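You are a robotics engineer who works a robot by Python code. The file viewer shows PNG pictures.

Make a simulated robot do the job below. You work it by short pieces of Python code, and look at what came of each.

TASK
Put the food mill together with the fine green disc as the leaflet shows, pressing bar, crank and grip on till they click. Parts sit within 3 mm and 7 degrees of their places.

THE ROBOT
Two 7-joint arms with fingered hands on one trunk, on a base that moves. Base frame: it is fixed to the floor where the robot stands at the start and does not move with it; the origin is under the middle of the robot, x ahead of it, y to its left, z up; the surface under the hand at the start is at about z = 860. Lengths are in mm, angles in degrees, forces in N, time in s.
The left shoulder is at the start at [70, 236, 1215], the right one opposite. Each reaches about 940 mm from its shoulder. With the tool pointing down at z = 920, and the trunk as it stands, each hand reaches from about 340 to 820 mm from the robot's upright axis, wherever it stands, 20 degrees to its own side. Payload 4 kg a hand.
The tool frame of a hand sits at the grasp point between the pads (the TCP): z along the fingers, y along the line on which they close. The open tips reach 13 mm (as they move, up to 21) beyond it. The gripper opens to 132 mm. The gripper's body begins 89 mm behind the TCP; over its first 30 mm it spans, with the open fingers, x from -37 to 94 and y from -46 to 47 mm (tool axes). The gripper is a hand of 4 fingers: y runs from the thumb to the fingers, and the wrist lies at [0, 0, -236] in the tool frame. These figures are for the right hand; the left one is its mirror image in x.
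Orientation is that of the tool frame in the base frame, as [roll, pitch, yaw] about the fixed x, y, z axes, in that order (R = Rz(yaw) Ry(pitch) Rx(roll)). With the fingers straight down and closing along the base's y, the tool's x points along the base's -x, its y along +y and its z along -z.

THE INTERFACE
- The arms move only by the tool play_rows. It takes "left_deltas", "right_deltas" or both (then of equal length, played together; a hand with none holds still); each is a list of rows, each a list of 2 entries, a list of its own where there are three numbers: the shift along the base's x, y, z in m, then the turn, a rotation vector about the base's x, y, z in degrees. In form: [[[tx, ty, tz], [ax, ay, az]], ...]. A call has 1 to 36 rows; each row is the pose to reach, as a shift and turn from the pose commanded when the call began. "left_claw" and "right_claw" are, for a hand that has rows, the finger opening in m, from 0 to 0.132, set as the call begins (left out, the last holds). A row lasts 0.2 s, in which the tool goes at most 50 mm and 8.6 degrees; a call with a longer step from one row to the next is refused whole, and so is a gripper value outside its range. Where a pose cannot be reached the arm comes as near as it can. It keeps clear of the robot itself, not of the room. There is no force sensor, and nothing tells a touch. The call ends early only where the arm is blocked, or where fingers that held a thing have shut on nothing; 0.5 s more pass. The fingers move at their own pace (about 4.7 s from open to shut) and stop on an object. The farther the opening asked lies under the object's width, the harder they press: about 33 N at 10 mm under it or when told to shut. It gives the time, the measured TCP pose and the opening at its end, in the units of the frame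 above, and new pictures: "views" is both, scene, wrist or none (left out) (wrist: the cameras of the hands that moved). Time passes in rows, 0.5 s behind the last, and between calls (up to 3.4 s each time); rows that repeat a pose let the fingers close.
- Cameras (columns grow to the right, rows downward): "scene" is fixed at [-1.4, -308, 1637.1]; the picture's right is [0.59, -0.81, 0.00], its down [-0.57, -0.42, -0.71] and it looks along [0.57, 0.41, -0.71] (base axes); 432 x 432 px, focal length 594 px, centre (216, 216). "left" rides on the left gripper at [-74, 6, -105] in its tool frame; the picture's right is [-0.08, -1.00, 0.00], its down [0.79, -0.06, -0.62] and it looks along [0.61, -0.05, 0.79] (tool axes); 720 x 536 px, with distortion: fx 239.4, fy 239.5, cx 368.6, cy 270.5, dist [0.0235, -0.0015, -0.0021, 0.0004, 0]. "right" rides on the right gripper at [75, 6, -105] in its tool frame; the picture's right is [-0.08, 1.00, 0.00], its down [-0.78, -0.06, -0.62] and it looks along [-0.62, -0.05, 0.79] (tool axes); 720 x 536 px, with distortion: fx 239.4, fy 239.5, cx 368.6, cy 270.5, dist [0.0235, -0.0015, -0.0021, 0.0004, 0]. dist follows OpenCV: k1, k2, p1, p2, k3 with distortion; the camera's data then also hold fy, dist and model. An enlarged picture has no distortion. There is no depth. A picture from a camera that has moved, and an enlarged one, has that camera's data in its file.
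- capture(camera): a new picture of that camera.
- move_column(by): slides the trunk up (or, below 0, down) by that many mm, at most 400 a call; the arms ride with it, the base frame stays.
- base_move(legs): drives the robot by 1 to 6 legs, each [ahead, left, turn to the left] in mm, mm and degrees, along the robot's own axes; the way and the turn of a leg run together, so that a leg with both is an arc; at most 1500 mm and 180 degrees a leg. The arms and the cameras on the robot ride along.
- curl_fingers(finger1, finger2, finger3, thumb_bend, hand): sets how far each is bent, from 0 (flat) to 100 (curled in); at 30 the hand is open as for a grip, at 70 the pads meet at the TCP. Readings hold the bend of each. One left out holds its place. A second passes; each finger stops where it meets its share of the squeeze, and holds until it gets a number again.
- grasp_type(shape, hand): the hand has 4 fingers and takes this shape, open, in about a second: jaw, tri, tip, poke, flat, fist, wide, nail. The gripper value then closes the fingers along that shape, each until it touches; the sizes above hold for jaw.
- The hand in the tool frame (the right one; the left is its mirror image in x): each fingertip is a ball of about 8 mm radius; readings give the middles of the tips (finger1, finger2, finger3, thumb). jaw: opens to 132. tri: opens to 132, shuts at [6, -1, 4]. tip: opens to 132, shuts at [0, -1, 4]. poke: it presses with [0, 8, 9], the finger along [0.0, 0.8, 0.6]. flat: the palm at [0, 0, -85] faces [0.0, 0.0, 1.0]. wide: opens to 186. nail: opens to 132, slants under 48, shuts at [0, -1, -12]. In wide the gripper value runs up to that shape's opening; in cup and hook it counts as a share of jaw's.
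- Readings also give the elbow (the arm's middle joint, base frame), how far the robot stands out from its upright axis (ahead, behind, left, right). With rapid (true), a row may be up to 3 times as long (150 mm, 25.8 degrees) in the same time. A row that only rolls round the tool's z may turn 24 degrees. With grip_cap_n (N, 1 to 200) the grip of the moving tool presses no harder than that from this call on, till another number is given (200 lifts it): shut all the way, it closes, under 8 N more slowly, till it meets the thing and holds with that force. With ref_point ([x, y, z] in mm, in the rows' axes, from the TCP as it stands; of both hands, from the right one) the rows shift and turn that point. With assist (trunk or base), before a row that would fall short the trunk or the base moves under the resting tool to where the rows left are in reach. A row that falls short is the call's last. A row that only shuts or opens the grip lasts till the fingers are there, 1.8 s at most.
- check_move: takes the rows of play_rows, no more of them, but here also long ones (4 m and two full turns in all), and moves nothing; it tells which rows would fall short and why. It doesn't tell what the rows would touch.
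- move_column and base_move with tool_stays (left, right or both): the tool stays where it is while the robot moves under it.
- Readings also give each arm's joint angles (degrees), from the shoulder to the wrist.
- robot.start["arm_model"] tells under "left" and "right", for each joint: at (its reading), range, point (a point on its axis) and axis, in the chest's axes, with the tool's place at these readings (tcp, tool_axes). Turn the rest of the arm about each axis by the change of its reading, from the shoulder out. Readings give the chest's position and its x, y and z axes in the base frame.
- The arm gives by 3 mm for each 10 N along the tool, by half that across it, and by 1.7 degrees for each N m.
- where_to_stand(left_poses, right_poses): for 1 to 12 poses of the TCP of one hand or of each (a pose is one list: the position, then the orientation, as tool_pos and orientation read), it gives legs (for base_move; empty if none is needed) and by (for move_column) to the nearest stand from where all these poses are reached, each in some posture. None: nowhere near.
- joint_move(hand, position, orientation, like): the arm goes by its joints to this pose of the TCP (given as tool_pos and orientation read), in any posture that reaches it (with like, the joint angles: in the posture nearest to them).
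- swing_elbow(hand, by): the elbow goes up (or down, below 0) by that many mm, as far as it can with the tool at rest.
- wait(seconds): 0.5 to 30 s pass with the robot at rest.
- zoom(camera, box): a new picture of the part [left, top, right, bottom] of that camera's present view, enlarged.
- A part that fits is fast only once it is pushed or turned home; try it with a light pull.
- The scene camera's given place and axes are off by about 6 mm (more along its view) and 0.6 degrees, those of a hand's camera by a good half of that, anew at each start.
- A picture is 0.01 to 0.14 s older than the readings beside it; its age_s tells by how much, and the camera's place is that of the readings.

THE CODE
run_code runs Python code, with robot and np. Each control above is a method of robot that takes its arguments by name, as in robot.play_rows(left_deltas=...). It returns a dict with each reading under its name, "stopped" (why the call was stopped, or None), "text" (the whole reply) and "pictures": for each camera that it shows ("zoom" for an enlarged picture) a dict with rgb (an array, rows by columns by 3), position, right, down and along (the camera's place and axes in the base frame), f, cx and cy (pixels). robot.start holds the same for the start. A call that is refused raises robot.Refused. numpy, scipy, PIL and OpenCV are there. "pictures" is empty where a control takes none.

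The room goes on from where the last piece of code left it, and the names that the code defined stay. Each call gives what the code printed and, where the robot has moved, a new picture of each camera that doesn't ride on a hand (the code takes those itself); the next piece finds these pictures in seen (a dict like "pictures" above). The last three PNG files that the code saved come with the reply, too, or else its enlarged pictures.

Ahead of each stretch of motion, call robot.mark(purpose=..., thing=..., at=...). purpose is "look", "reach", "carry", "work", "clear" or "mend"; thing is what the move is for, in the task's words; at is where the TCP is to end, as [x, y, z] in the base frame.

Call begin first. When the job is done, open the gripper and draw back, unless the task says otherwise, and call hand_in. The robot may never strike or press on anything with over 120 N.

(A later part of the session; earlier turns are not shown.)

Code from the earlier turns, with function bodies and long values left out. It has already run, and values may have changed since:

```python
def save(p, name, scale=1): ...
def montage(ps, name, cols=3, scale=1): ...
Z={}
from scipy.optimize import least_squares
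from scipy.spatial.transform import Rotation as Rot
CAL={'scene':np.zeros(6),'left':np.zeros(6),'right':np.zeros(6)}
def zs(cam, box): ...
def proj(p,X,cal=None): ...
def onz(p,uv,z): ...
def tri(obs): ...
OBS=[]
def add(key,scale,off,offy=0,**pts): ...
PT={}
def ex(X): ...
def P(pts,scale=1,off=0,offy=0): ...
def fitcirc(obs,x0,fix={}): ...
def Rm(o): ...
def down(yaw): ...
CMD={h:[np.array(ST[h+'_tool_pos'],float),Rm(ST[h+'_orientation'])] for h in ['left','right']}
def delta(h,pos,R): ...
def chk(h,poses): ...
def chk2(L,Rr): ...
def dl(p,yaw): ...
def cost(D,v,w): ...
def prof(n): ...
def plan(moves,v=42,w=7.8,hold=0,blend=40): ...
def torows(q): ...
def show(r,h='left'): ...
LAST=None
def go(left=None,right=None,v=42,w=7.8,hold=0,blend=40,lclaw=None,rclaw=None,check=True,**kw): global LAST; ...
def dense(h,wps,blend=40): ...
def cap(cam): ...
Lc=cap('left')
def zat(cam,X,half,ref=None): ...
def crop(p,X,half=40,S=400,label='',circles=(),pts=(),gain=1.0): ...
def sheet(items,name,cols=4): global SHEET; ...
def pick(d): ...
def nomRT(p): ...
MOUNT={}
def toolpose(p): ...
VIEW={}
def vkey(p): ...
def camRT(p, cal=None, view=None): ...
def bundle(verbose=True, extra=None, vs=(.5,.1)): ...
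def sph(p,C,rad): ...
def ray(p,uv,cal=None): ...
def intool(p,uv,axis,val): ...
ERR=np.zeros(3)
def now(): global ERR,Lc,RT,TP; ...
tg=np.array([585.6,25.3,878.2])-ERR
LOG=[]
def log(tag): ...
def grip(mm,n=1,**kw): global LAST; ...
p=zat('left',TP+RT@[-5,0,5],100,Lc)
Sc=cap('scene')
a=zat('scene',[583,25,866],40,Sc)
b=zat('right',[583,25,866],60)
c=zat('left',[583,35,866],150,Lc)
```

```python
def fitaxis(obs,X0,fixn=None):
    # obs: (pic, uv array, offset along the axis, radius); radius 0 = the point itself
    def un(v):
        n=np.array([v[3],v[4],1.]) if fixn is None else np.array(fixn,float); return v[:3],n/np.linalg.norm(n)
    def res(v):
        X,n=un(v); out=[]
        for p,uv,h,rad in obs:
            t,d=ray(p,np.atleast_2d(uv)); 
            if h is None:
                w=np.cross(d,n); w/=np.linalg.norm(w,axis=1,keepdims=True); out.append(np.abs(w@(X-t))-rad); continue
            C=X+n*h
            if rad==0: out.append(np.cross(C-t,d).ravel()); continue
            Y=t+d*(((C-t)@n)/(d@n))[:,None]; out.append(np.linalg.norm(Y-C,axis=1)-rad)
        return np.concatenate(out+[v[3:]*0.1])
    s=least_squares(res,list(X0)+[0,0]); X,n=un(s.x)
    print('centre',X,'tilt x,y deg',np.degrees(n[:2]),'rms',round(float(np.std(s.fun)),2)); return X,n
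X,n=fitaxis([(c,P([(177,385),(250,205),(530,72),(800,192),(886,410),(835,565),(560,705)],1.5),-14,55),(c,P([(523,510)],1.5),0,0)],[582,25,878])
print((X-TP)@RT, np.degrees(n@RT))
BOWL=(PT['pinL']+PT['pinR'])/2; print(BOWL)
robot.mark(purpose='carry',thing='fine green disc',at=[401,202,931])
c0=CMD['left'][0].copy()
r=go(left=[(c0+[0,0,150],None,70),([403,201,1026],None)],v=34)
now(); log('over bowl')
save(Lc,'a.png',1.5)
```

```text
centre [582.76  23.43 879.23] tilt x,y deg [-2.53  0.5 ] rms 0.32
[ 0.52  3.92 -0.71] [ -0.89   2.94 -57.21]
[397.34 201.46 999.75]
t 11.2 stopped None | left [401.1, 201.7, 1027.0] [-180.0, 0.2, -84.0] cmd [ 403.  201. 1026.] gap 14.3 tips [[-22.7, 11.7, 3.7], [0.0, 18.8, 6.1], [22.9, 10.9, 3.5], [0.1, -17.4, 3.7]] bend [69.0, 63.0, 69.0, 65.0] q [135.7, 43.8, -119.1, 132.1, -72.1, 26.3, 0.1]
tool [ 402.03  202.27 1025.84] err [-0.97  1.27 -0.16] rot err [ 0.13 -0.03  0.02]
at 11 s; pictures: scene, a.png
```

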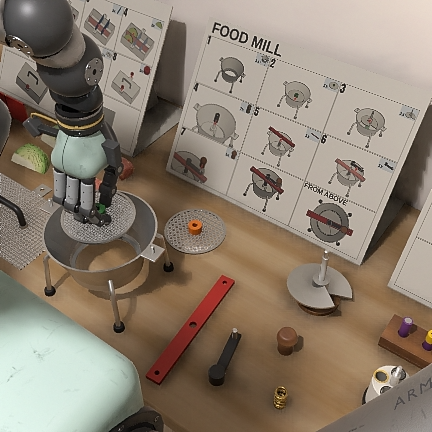

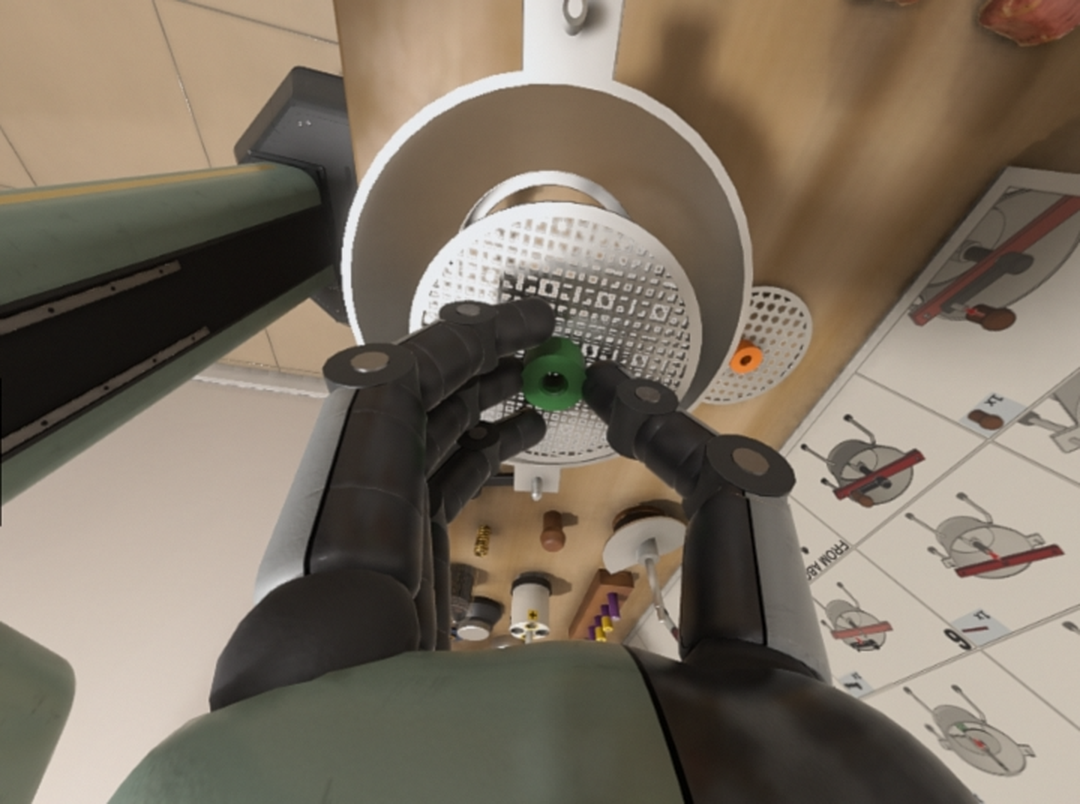

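```python
Z['l4_pinL']=zat('left',PT['pinL'],60,Lc); Z['l4_pinR']=zat('left',PT['pinR'],60,Lc); Z['l4_disc']=zat('left',TP+RT@[-15,0,14],150,Lc)
Z['s4_pinR']=zat('scene',PT['pinR'],36); Z['s4_disc']=zat('scene',TP-[0,0,14],50)
sheet([('l4_pinL','pinL',150),('l4_pinR','pinR',50),('l4_pinR','tabR1',40),('l4_pinR','tabR2',40),('s4_pinR','pinR',25),('s4_pinR','tabR1',25),('s4_pinR','tabR2',25),('l2_disc','disc',80)],'a.png')
save(Z['l4_disc'],'b.png',1.5); save(Z['s4_disc'],'c.png',2)
```

```text
at 11 s; pictures: a.png, b.png, c.png
```

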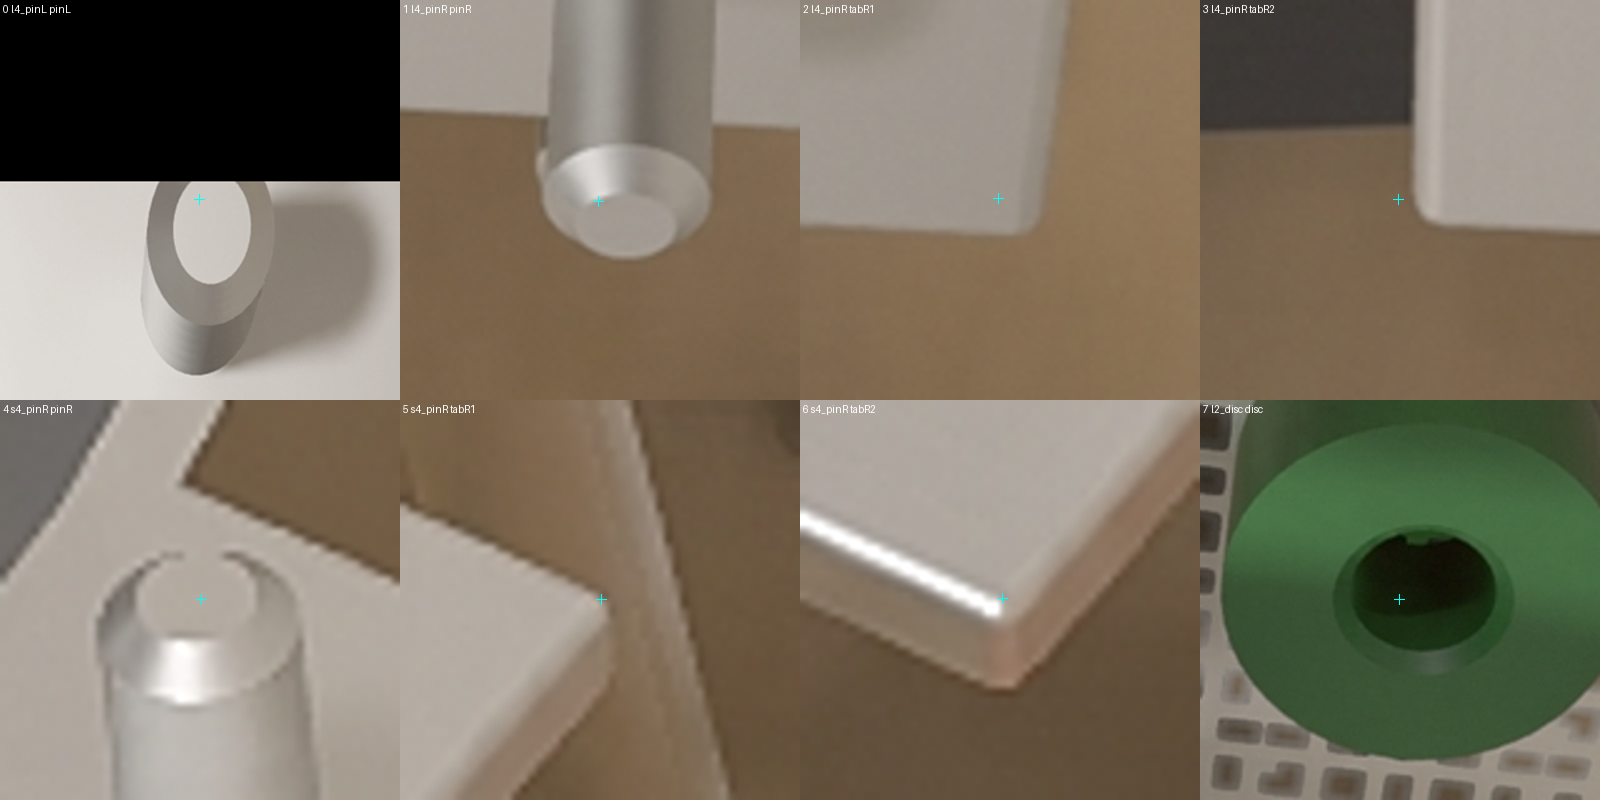

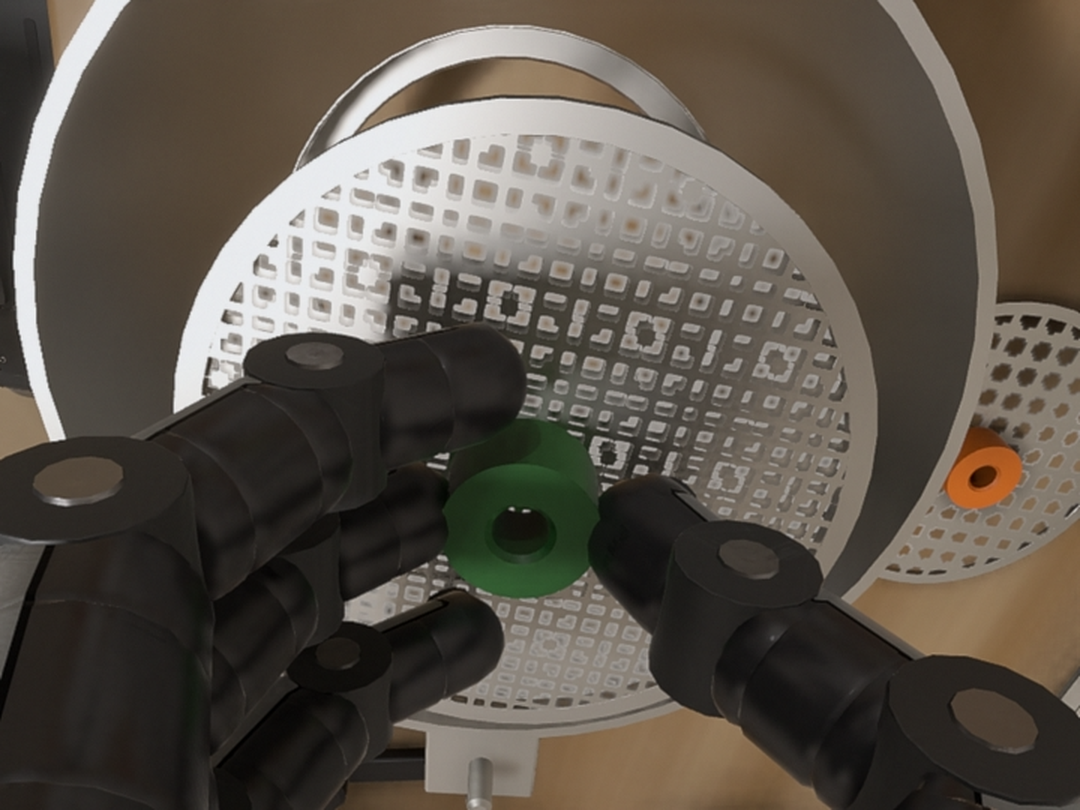

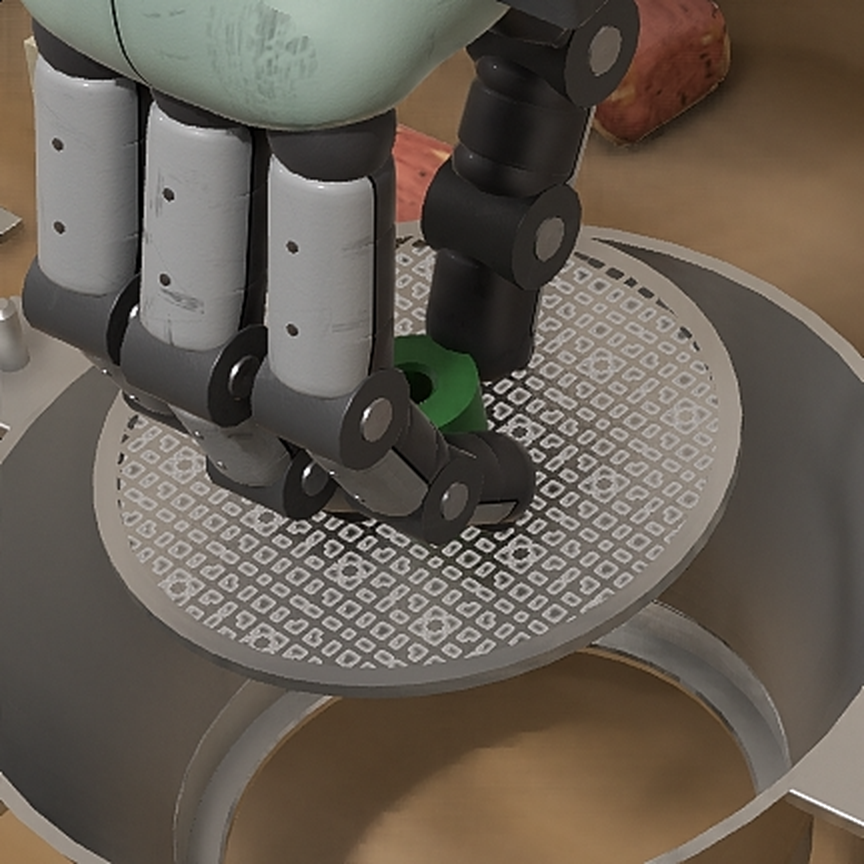

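```python
pick({0:(212,229),1:(626,226),4:(197,596),7:(1423,597)})
OBS[:]=[o for o in OBS if not o[1].startswith('tabR') and not (o[0]=='s_bowl' and o[1]=='pinR')]
bundle(extra=ex,vs=(.7,.08))
def toolpose(p):
    R,t=camRT(p,{p['cam']:np.zeros(6)},VIEW); Rm_,tm=MOUNT[p['cam']]; Rt=R@Rm_.T; return t-Rt@tm,Rt
now()
c=Z['l4_disc']; s=Z['s4_disc']
oL=[(c,P([(173,410),(250,218),(520,98),(790,205),(877,410),(832,580),(560,724),(400,116),(680,132),(450,716)],1.5),-14,55),(c,P([(521,533)],1.5),0,0)]
oS=[(s,P([(93,490),(380,686),(742,415),(600,243),(700,312),(170,623),(600,622)],2),-14,55)]
X,n=fitaxis(oL,TP); X,n=fitaxis(oS,TP); X,n=fitaxis(oL+oS,TP)
print((X-TP)@RT, np.degrees(n@RT))
BOWL=(PT['pinL']+PT['pinR'])/2; print(BOWL)
print(fitcirc([(s,P([(172,850),(205,730),(250,680),(660,603),(740,662),(780,735)],2)),(c,P([(520,25),(705,138),(297,165),(380,68),(620,55)],1.5)),(Z['l_bowl'],P([(349,345),(500,478),(670,320),(400,443),(620,428)],1.5))],[399,201,921,55]))
print(fitcirc([(s,P([(222,850),(260,745),(320,695),(600,646),(700,692),(755,770)],2)),(c,P([(520,58),(650,112),(360,122),(420,80),(590,74)],1.5)),(Z['l_bowl'],P([(515,195),(368,330),(646,310),(410,238),(608,232)],1.5))],[399,201,921,55]))
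```

```text
cost 21.85011221921746
scene [-2.5  -2.32  6.88 -0.1  -0.15 -0.11] +- [1.67 1.86 2.07 0.09 0.1  0.09]
left [-2.41  2.06 -0.24  0.41  0.21  0.02] +- [0.64 1.25 1.54 0.1  0.1  0.09]
right [-0.18 -1.9   0.51 -0.27 -0.01 -0.24] +- [0.88 1.3  1.62 0.1  0.1  0.1 ]
left [ 388.2  275.5 1131. ] [ 0.1  -0.62 -0.18  0.03 -0.02  0.03]
left [ 569.3   99.3 1032.4] [ 0.44  0.4   0.3   0.    0.07 -0.01]
left [574.4  98.9 982.1] [-0.71  0.48  0.04 -0.01 -0.02 -0.  ]
left [ 575.6  258.5 1273.9] [-0.08 -0.06 -0.18  0.03 -0.   -0.01]
right [ 459.1 -136.7 1277.3] [ 0.06 -0.06 -0.23  0.01 -0.04  0.03]
right [ 505.2 -384.1 1277.7] [-0.08 -0.13  0.26 -0.04  0.04 -0.06]
barF [499.95  43.09 868.88] +- [0.56 0.58 1.95] res [0.17, 0.08, 0.13, 0.13, 0.14]
barM [404.34  34.69 868.89] +- [0.65 0.64 1.95] res [0.03, 0.18, 0.09, 0.12]
barN [308.44  26.28 868.94] +- [0.78 0.74 1.95] res [0.05, 0.05]
bc1 [510.76  56.03 868.88] +- [0.56 0.58 1.95] res [0.03, 0.11, 0.11, 0.04]
bc2 [512.91  32.22 868.85] +- [0.56 0.58 1.95] res [0.08, 0.12, 0.1, 0.08]
bc3 [295.49  36.76 868.84] +- [0.8  0.75 1.95] res [0.05, 0.06]
bc4 [297.66  13.24 869.01] +- [0.8  0.75 1.95] res [0.14, 0.15]
chub [355.31 -46.   882.62] +- [0.72 0.7  1.94] res [0.22, 0.22, 0.54, 0.14]
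cpin [423.32 -29.86 888.65] +- [0.63 0.64 1.93] res [0.1, 0.21, 0.07, 0.16, 0.07]
disc [586.01  25.57 877.6 ] +- [0.53 0.56 1.95] res [0.13, 0.13, 0.09, 0.18, 0.09, 0.07]
padH [ 534.11 -133.63  909.11] +- [0.59 0.67 1.92] res [0.16, 0.12, 0.14, 0.08]
padL [ 585.58 -141.57  879.39] +- [0.62 0.7  1.95] res [0.09, 0.08, 0.15]
pinL [387.94 297.37 999.91] +- [0.75 0.77 1.91] res [0.03, 0.08, 0.07]
pinR [408.   106.55 999.96] +- [0.62 0.6  1.89] res [0.04, 0.05, 0.07, 0.08]
shaft [566.8  -93.18 976.8 ] +- [0.54 0.61 1.88] res [0.15, 0.11, 0.12, 0.2]
tool [ 401.97  202.93 1025.56] err [-1.03  1.93 -0.44] rot err [ 0.16 -0.03 -0.01]
centre [ 399.84  203.2  1025.56] tilt x,y deg [-2.59 -0.37] rms 0.25
centre [ 400.61  204.23 1024.04] tilt x,y deg [-1.16 -0.68] rms 0.2
centre [ 399.93  203.25 1025.31] tilt x,y deg [-1.73 -0.09] rms 0.4
[-0.53  2.    0.25] [ -0.24   1.69 -57.27]
[397.97 201.96 999.94]
(array([397.7 , 202.34, 921.72,  55.45]), 0.45)
(array([397.74, 202.2 , 912.27,  49.33]), 0.51)
at 11 s; pictures: none, as the robot has not moved
```

```python
c0=CMD['left'][0].copy(); R1=Rot.from_euler('y',1.9,degrees=True)*CMD['left'][1]
tg=c0+[-2.0,-1.1,-94.3]
r=go(left=[(tg+[0,0,50],R1),(tg,None)],v=16)
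now(); log('disc in')
c=zat('left',TP+RT@[-15,0,14],150,Lc); s=zat('scene',[398,202,925],50)
save(c,'a.png',1.5); save(s,'b.png',2)
```

```text
t 13.0 stopped None | left [399.1, 201.2, 932.1] [178.0, 0.3, -84.1] cmd [401.  199.9 931.7] gap 14.2 tips [[-22.7, 11.7, 3.7], [0.0, 18.8, 6.1], [22.9, 10.9, 3.5], [0.1, -17.4, 3.7]] bend [69.0, 63.0, 69.0, 65.0] q [123.6, 41.9, -124.6, 131.4, -66.2, 13.1, 0.2]
tool [400.38 201.72 932.28] err [-0.62  1.82  0.58] rot err [-0.    0.13 -0.04]
at 13 s; pictures: scene, a.png, b.png
```

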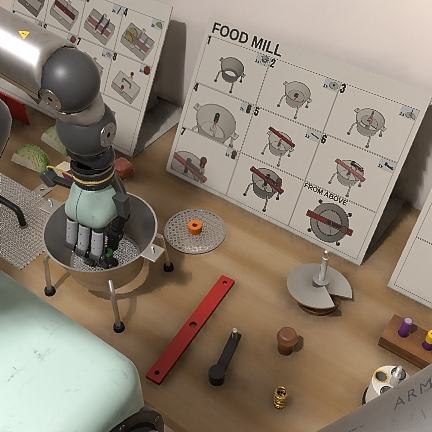

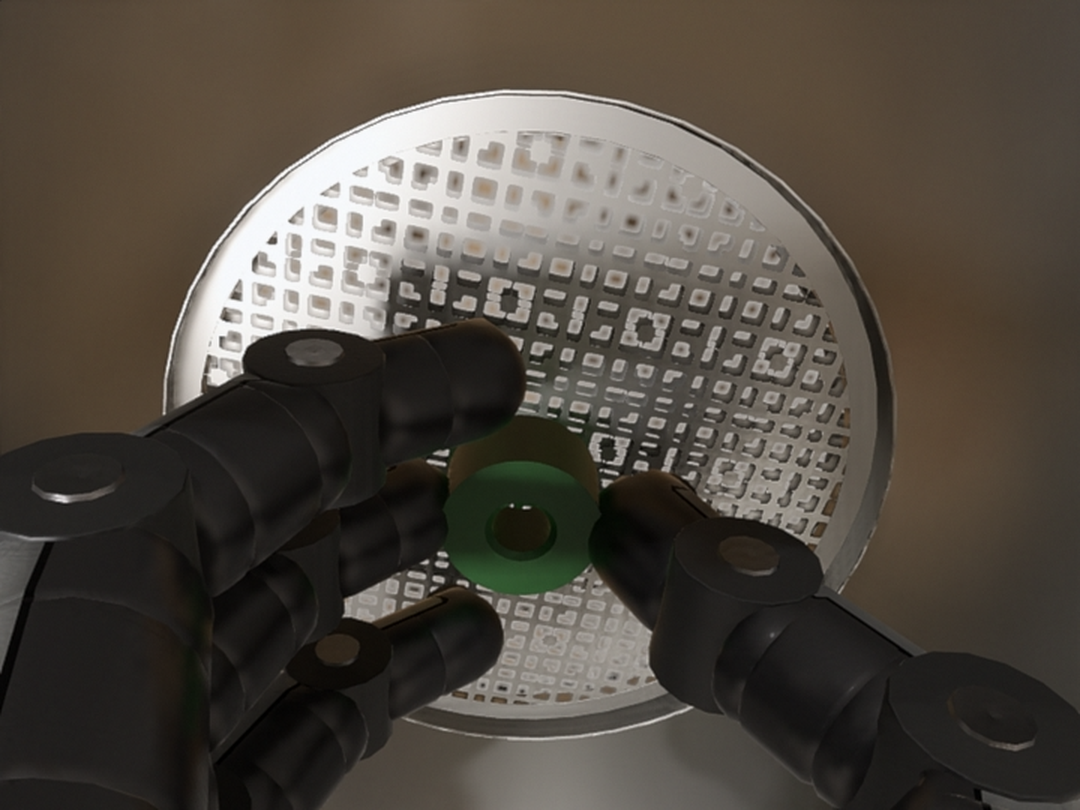

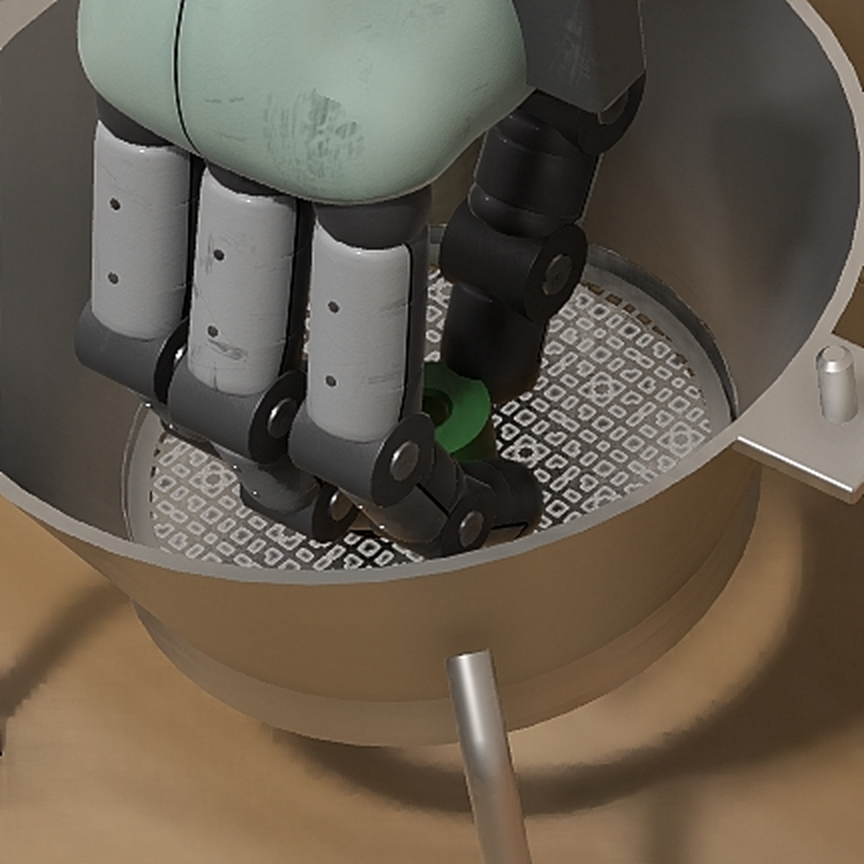

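```python
robot.mark(purpose='clear',thing='fine green disc',at=[400,201,1030])
r=grip(36)
c0=CMD['left'][0].copy()
Rg=down(111); tg=np.array([566.8,-93.2,952])-Rg.apply([0,1.3,0])
robot.mark(purpose='reach',thing='paddle',at=[float(v) for v in tg])
tg=tg-[-3.3,1.0,2.3]
r=go(left=[([c0[0],c0[1],1055],None,45),([tg[0],tg[1],1040],Rg,45),(tg,None)],v=36)
now(); log('paddle')
Z['l5_shaft']=zat('left',PT['shaft'],60,Lc); Z['l5_all']=zat('left',TP,130,Lc)
Z['s5_disc']=zat('scene',[398,202,925],42); Z['s5_pinL']=zat('scene',PT['pinL'],36)
p=Z['l5_all']
crop(p,TP,270,1080,circles=[(PT['shaft']-[0,0,66.3],13),(PT['shaft'],2.6)],pts=[TP+RT@[0,0,TP[2]-976.8]],gain=1.4).save('a.png')
D0=np.array([397.9,202.1,930.5])
crop(Z['s5_disc'],D0,210,1000,circles=[(D0,12),(D0-[0,0,14],55)],gain=1.2).save('b.png')
sheet([('l5_shaft','shaft',130),('s5_pinL','pinL',25)],'c.png',2)
```

```text
t 14.6 stopped None | left [398.7, 201.3, 932.6] [178.2, 0.2, -84.1] cmd [401.  199.9 931.7] gap 35.7 tips [[-23.1, 25.2, 4.5], [-0.3, 26.4, 5.5], [22.8, 25.7, 4.8], [0.6, -27.8, 2.9]] bend [59.0, 59.0, 59.0, 59.0] q [123.6, 42.0, -124.6, 131.5, -66.2, 13.1, 0.2]
t 19.0 stopped None | left [568.6, -93.3, 951.0] [179.7, 0.1, -69.1] cmd [571.31 -93.73 949.7 ] gap 35.6 tips [[-23.3, 26.2, 5.3], [-0.3, 26.4, 5.5], [22.8, 25.7, 4.8], [0.6, -27.8, 2.9]] bend [59.0, 59.0, 59.0, 59.0] q [113.2, -12.6, -121.4, 65.8, -64.9, 35.3, 10.9]
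tool [567.86 -93.16 950.51] err [-3.45  0.57  0.81] rot err [ 0.02  0.29 -0.  ]
at 19 s; pictures: scene, a.png, b.png, c.png
```

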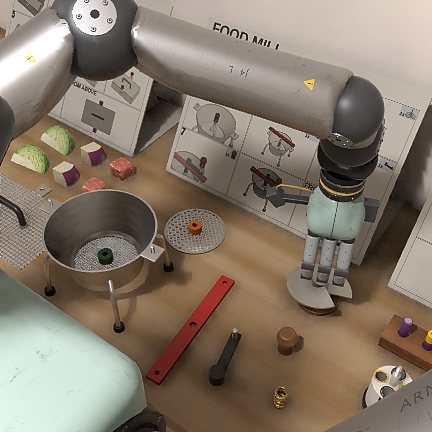

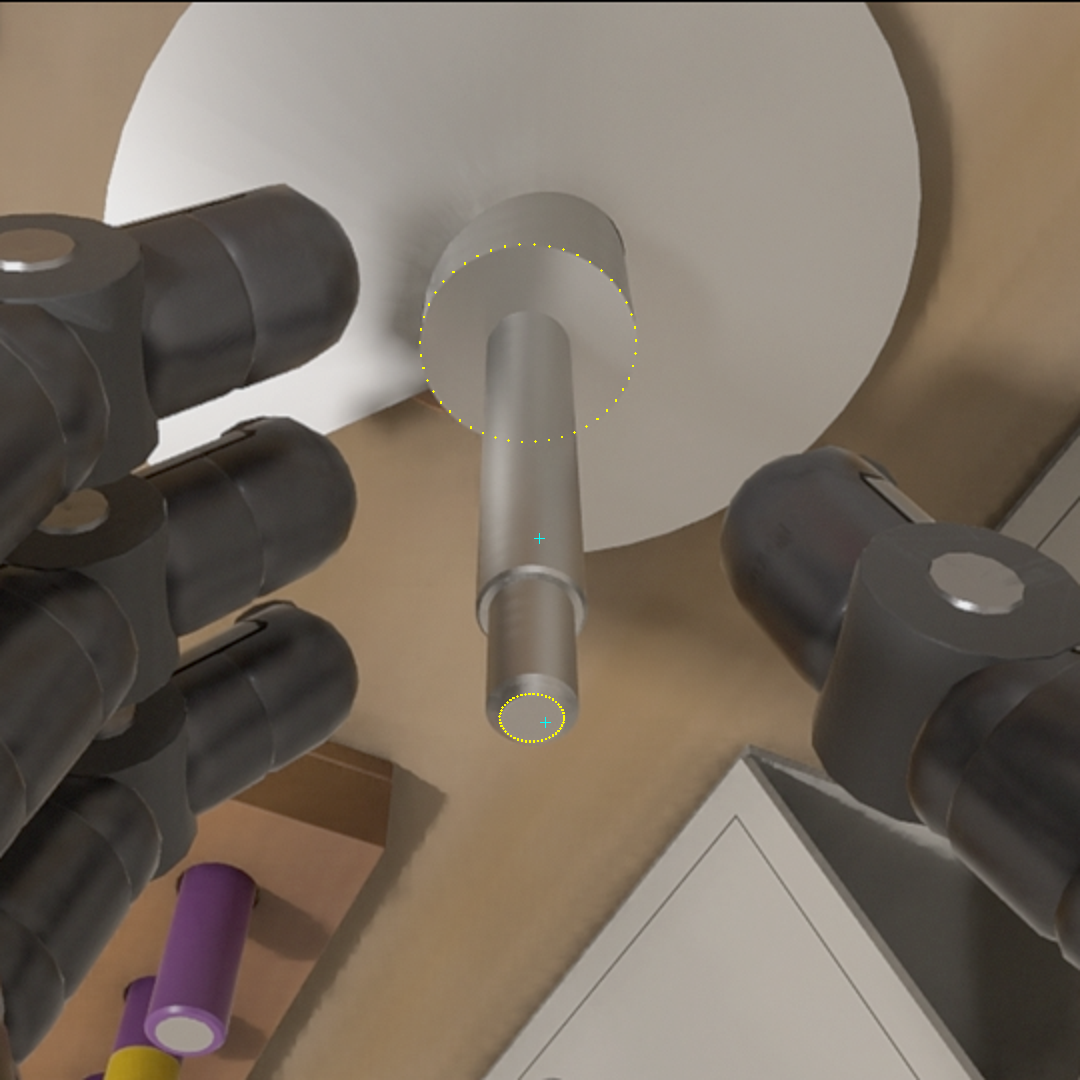

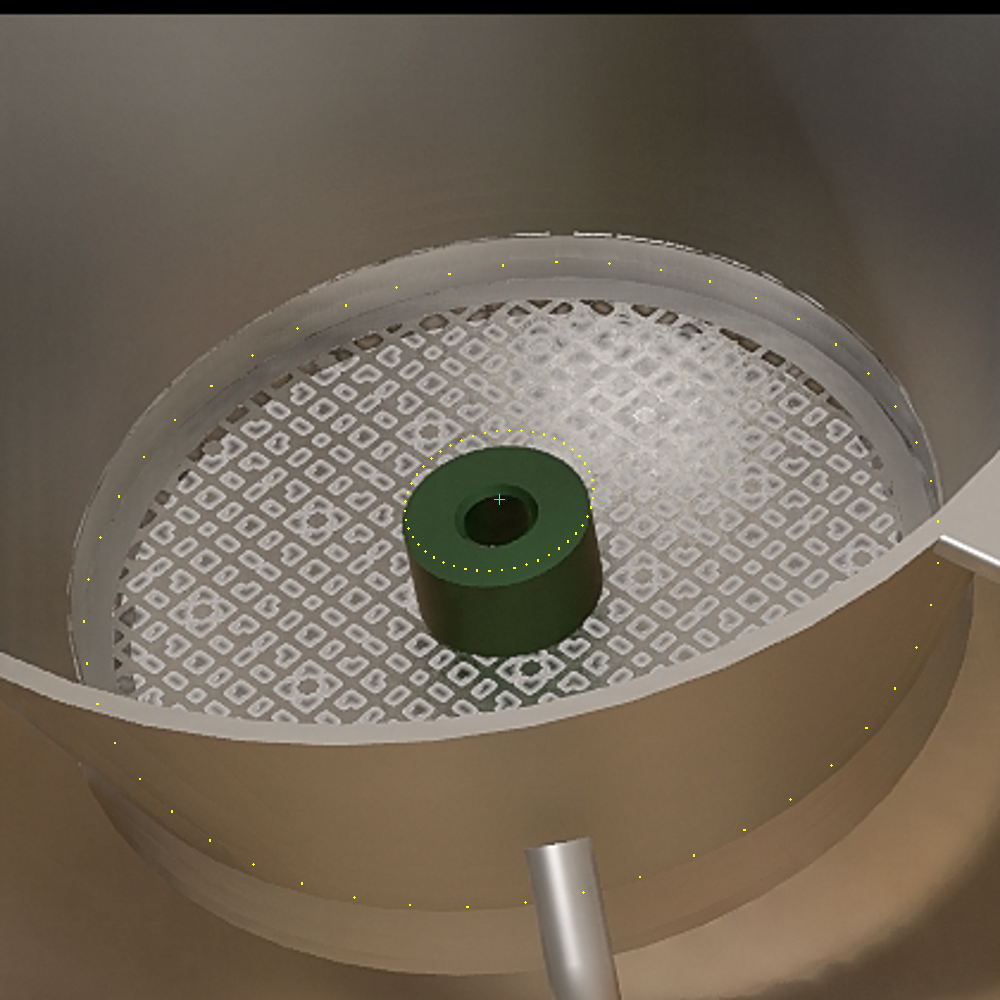

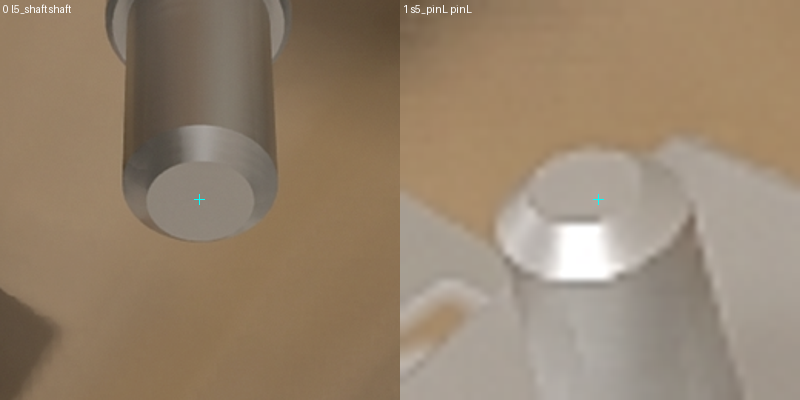

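```python
pick({0:(200,200)})
def frommap(im,xy):
    x0,y0,sc=im.info['map']; return (np.array(xy,float)+.5)/sc+[x0,y0]
im=crop(Z['s5_disc'],D0,210,1000)
uvD=frommap(im,(496.5,515.5))
for z in [926.5,927,927.5,928,928.5]: print(onz(Z['s5_disc'],uvD,z))
Z['s5_pinR']=zat('scene',PT['pinR'],36)
r=grip(0,grip_cap_n=15)
now(); log('paddle')
p=zat('left',TP,130,Lc); Z['l6']=p
crop(p,TP,270,1080,circles=[(PT['shaft']-[0,0,66.3],13),(PT['shaft'],2.6)],pts=[TP+RT@[0,0,TP[2]-976.8]],gain=1.4).save('a.png')
save(zat('right',PT['shaft']-[0,0,60],60),'b.png',1.5)
sheet([('s5_pinR','pinR',25),('s5_pinL','pinL',25)],'c.png',2)
```

```text
[397.97 203.42 926.5 ]
[397.69 203.07 927.  ]
[397.42 202.71 927.5 ]
[397.14 202.35 928.  ]
[396.86 201.99 928.5 ]
t 21.3 stopped None | left [568.5, -93.0, 951.0] [179.7, 0.1, -69.1] cmd [571.31 -93.73 949.7 ] gap 2.0 tips [[-22.7, -0.7, 1.9], [-0.1, 13.2, 7.4], [22.8, 0.1, 1.8], [-0.1, -9.3, 2.1]] bend [74.0, 67.0, 74.0, 69.0] q [113.2, -12.5, -121.4, 65.8, -64.9, 35.4, 10.8]
tool [567.83 -92.82 950.51] err [-3.48  0.91  0.81] rot err [-0.01  0.35 -0.01]
at 21 s; pictures: scene, a.png, b.png, c.png
```

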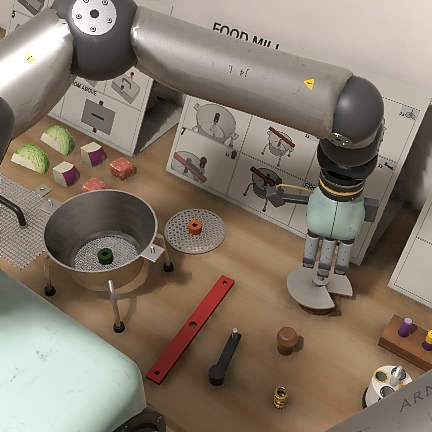

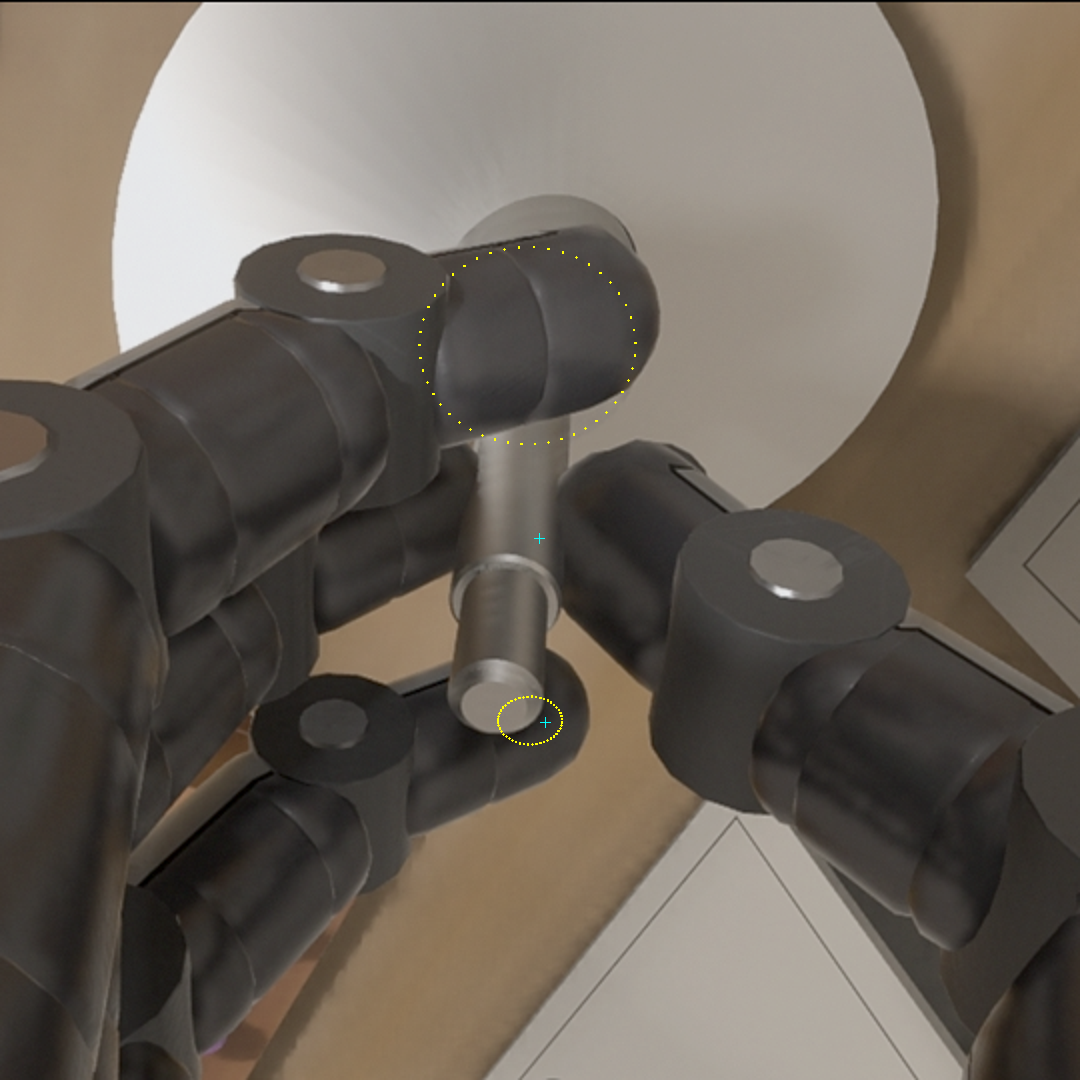

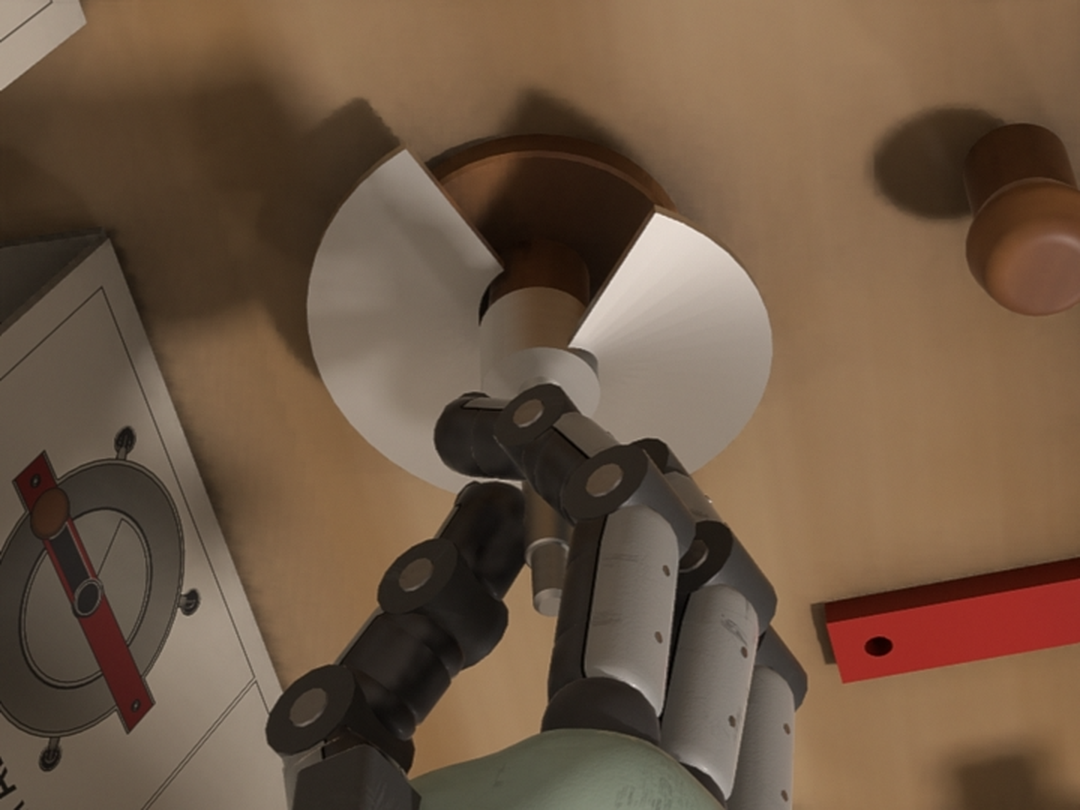

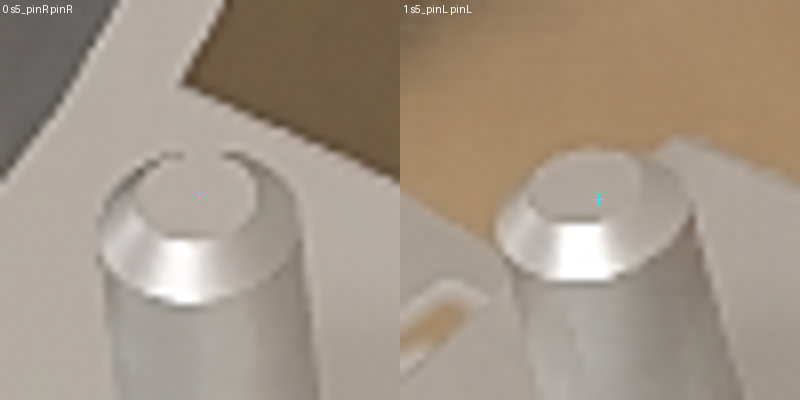

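```python
pick({1:(584,185)})
OBS[:]=[o for o in OBS if not (o[0]=='s_bowl' and o[1]=='pinL')]
bundle(extra=ex,vs=(.7,.08),verbose=False); BOWL=(PT['pinL']+PT['pinR'])/2; print(BOWL,PT['pinL'],PT['pinR'],CAL)
robot.mark(purpose='carry',thing='paddle',at=[399,202,989])
c0,Rc0=CMD['left'][0].copy(),CMD['left'][1]
ty=Rc0.apply([0,1,0])
def align(n,m=(0,0,1)):
    n=np.array(n,float);n/=np.linalg.norm(n); a=np.cross(n,m); s=np.linalg.norm(a)
    return Rot.from_rotvec(a/s*np.arcsin(s)) if s>1e-9 else Rot.identity()
dR=align(np.array([0,0,1])+ty*np.tan(np.radians(2.5)))
r=go(left=[(c0-ty*1.2+[0,0,5],dR*Rc0,2),(c0-ty*1.2+[0,0,40],None)],v=10,w=3)
now()
save(zat('right',PT['shaft']-[0,0,50],60),'a.png',1.5)
save(zat('scene',PT['shaft']-[0,0,60],45),'b.png',2)
```

```text
[397.96 201.86 999.85] [387.91 297.33 999.86] [408.01 106.38 999.85] {'scene': array([-3.59, -2.5 ,  7.62, -0.12, -0.08, -0.16]), 'left': array([-2.4 ,  2.18, -0.12,  0.43,  0.22,  0.02]), 'right': array([-0.07, -1.82,  0.62, -0.25, -0.03, -0.27])}
t 23.2 stopped None | left [570.2, -93.1, 992.1] [177.6, 0.1, -69.1] cmd [572.43 -93.3  989.7 ] gap 0.2 tips [[-22.3, -3.2, 2.1], [0.1, 8.6, 6.2], [22.7, -1.4, 1.7], [0.3, -3.8, 0.1]] bend [75.0, 70.0, 74.0, 72.0] q [116.7, -13.2, -121.4, 62.4, -67.6, 42.2, 7.3]
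tool [570.56 -93.02 990.06] err [-1.88  0.29  0.36] rot err [ 0.21 -0.16 -0.12]
at 23 s; pictures: scene, a.png, b.png
```

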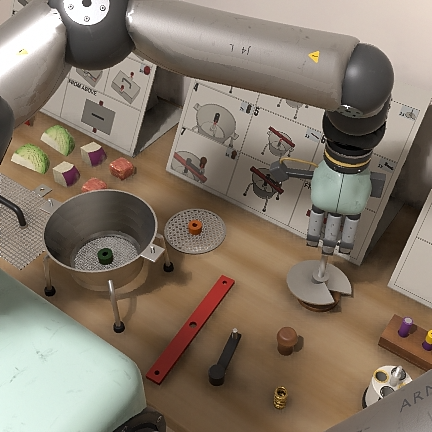

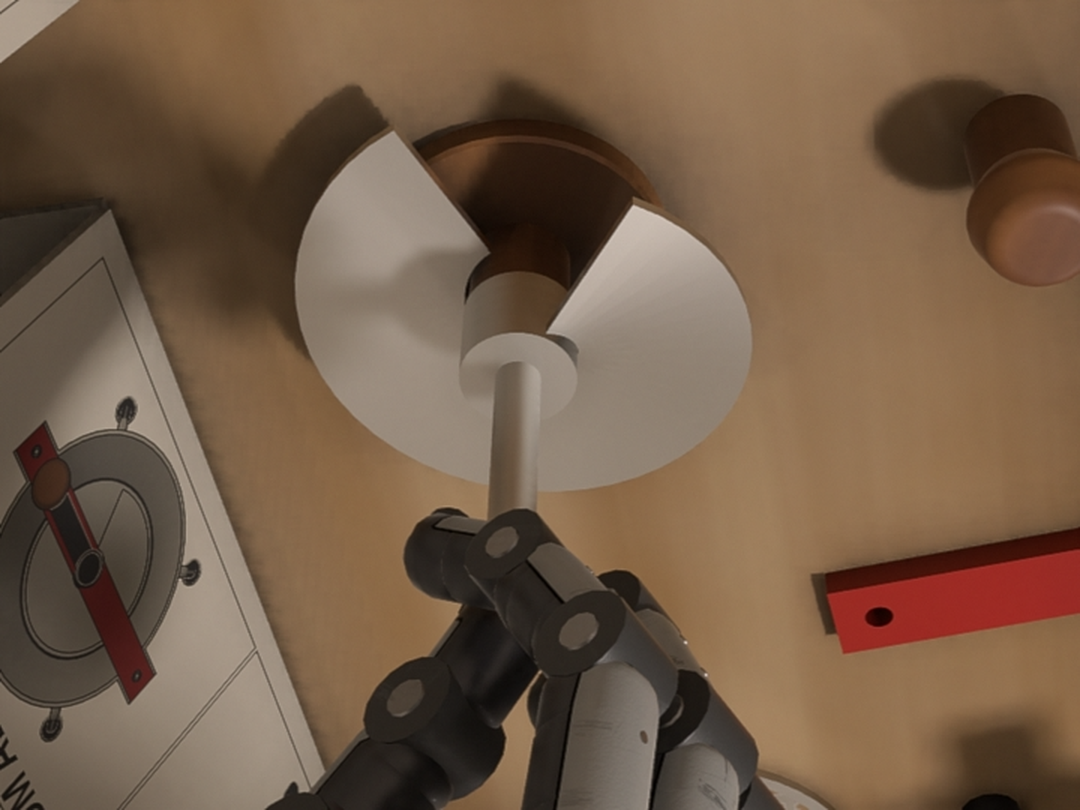

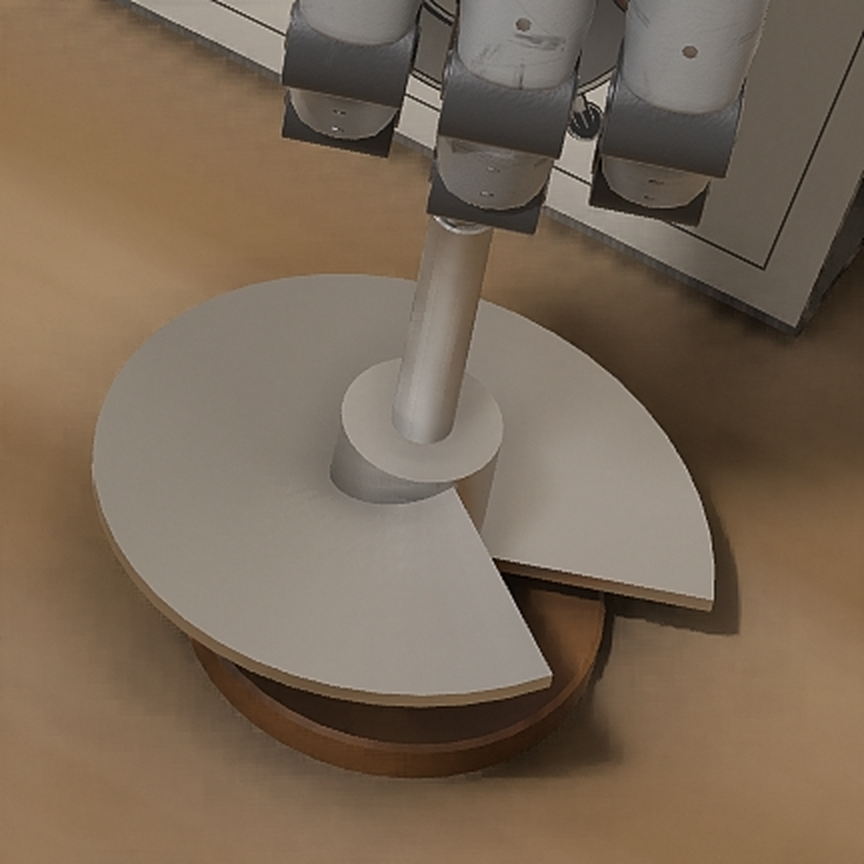

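```python
AX=PT['shaft'][:2]
def oncyl(p,uv,rad,near):
    t,d=ray(p,uv); o=t[:2]-AX; a=d[:2]@d[:2]; b=o@d[:2]; c=o@o-rad*rad; q=b*b-a*c
    if q<0: return None
    s=(-b-np.sqrt(q))/a if near else (-b+np.sqrt(q))/a
    X=t+d*s; th=np.degrees(np.arctan2(*(X[:2]-AX)[::-1])); return round((th+90)%360-90,1),round(X[2],1)
print(np.linalg.norm(PT['padH'][:2]-AX),np.linalg.norm(PT['padL'][:2]-AX))
p=Z['s_pad']
for uv in [(589,680),(520,693),(440,699),(350,691),(260,663),(180,614),(120,548)]: print('near',oncyl(p,P(uv,2),52,True))
for uv in [(120,318),(200,252),(280,226),(360,219),(440,226),(560,264),(660,330),(730,415),(770,510)]: print('far',oncyl(p,P(uv,2),52,False))
for uv in [(484,465),(450,477),(410,481),(370,471),(348,453)]: print('collar',oncyl(p,P(uv,2),13,True))
save(zat('left',TP+RT@[0,0,10],130,Lc),'a.png',1.5)
print(r['text'])
```

```text
52.00195899177031 51.96960425170788
near (np.float64(231.1), np.float64(908.9))
near (np.float64(220.3), np.float64(908.1))
near (np.float64(208.3), np.float64(906.3))
near (np.float64(194.8), np.float64(903.9))
near (np.float64(180.2), np.float64(901.8))
near (np.float64(164.8), np.float64(900.2))
near (np.float64(149.0), np.float64(899.4))
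far (np.float64(90.9), np.float64(889.6))
far (np.float64(70.3), np.float64(889.3))
far (np.float64(54.4), np.float64(887.8))
far (np.float64(40.2), np.float64(886.5))
far (np.float64(26.7), np.float64(885.5))
far (np.float64(6.0), np.float64(884.1))
far (np.float64(-13.8), np.float64(882.4))
far (np.float64(-32.4), np.float64(880.2))
far (np.float64(-51.1), np.float64(878.6))
collar (np.float64(233.4), np.float64(908.5))
collar (np.float64(212.6), np.float64(906.4))
collar (np.float64(188.7), np.float64(903.6))
collar (np.float64(159.8), np.float64(900.4))
collar (np.float64(132.0), np.float64(897.1))
time: 23.2
left_tool_pos: [570.2, -93.1, 992.1]
left_orientation: [177.6, 0.1, -69.1]
left_finger_gap: 0.2
left_shape: jaw
left_bend: [75.0, 70.0, 74.0, 72.0]
left_fingertips: [[-22.3, -3.2, 2.1], [0.1, 8.6, 6.2], [22.7, -1.4, 1.7], [0.3, -3.8, 0.1]]
left_joint angles: [116.7, -13.2, -121.4, 62.4, -67.6, 42.2, 7.3]
left_elbow: [372.3, 130.3, 1351.0]
right_tool_pos: [519.5, -308.8, 1172.5]
right_orientation: [179.9, 0.3, -95.3]
right_finger_gap: 132.2
right_shape: jaw
right_bend: [30.0, 30.0, 30.0, 30.0]
right_fingertips: [[23.6, 74.0, 5.2], [0.0, 74.0, 5.2], [-22.8, 73.6, 4.4], [0.5, -74.4, 3.8]]
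right_joint angles: [155.1, 30.4, -146.5, 95.2, -74.4, 50.4, -40.8]
right_elbow: [223.8, -396.1, 1484.0]
left joints allow a turn about the tool's z of: [120.0, -170.0]
trunk travel left (down, up): [-694.0, 246.0]
robot x, y, heading: [1.0, -5.4, 0.2]
stands out: [629.0, 288.0, 303.0, 482.0]
chest position: [4.5, -1.8, 1215.2]
chest axes: [[1.0, 0.0, -0.0037], [0.0, 1.0, 0.0015], [0.0037, -0.0015, 1.0]]
at 23 s; pictures: a.png
```

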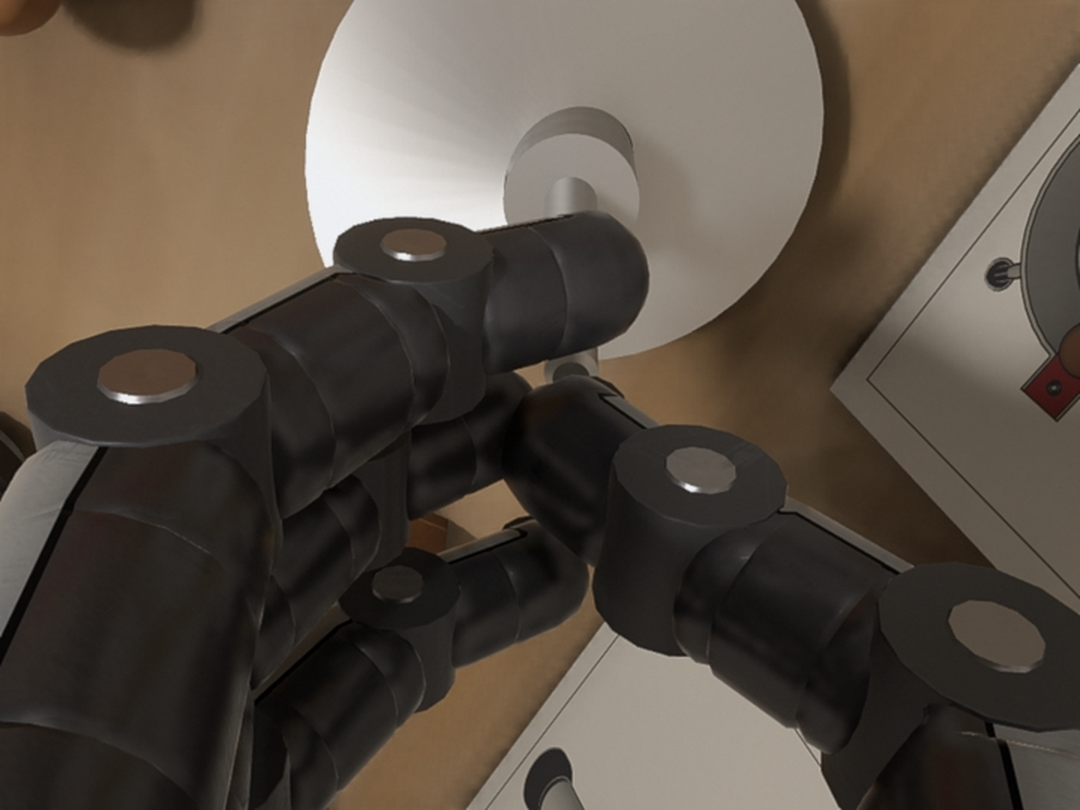

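```python
PT['col2']=np.array([571,-92,910.4]); PT['padH2']=PT['padH']+[4.5,1,0]; PT['padL2']=PT['padL']+[4.5,1,0]
Z['s7']=zat('scene',PT['col2'],38); Z['r7']=zat('right',PT['col2'],60); Z['l7']=zat('left',PT['col2'],60,Lc)
sheet([('s7','col2',60),('r7','col2',50),('l7','col2',120),('s7','padH2',25),('r7','padH2',25),('s7','padL2',25),('r7','padL2',25)],'a.png')
```

```text
at 23 s; pictures: a.png
```

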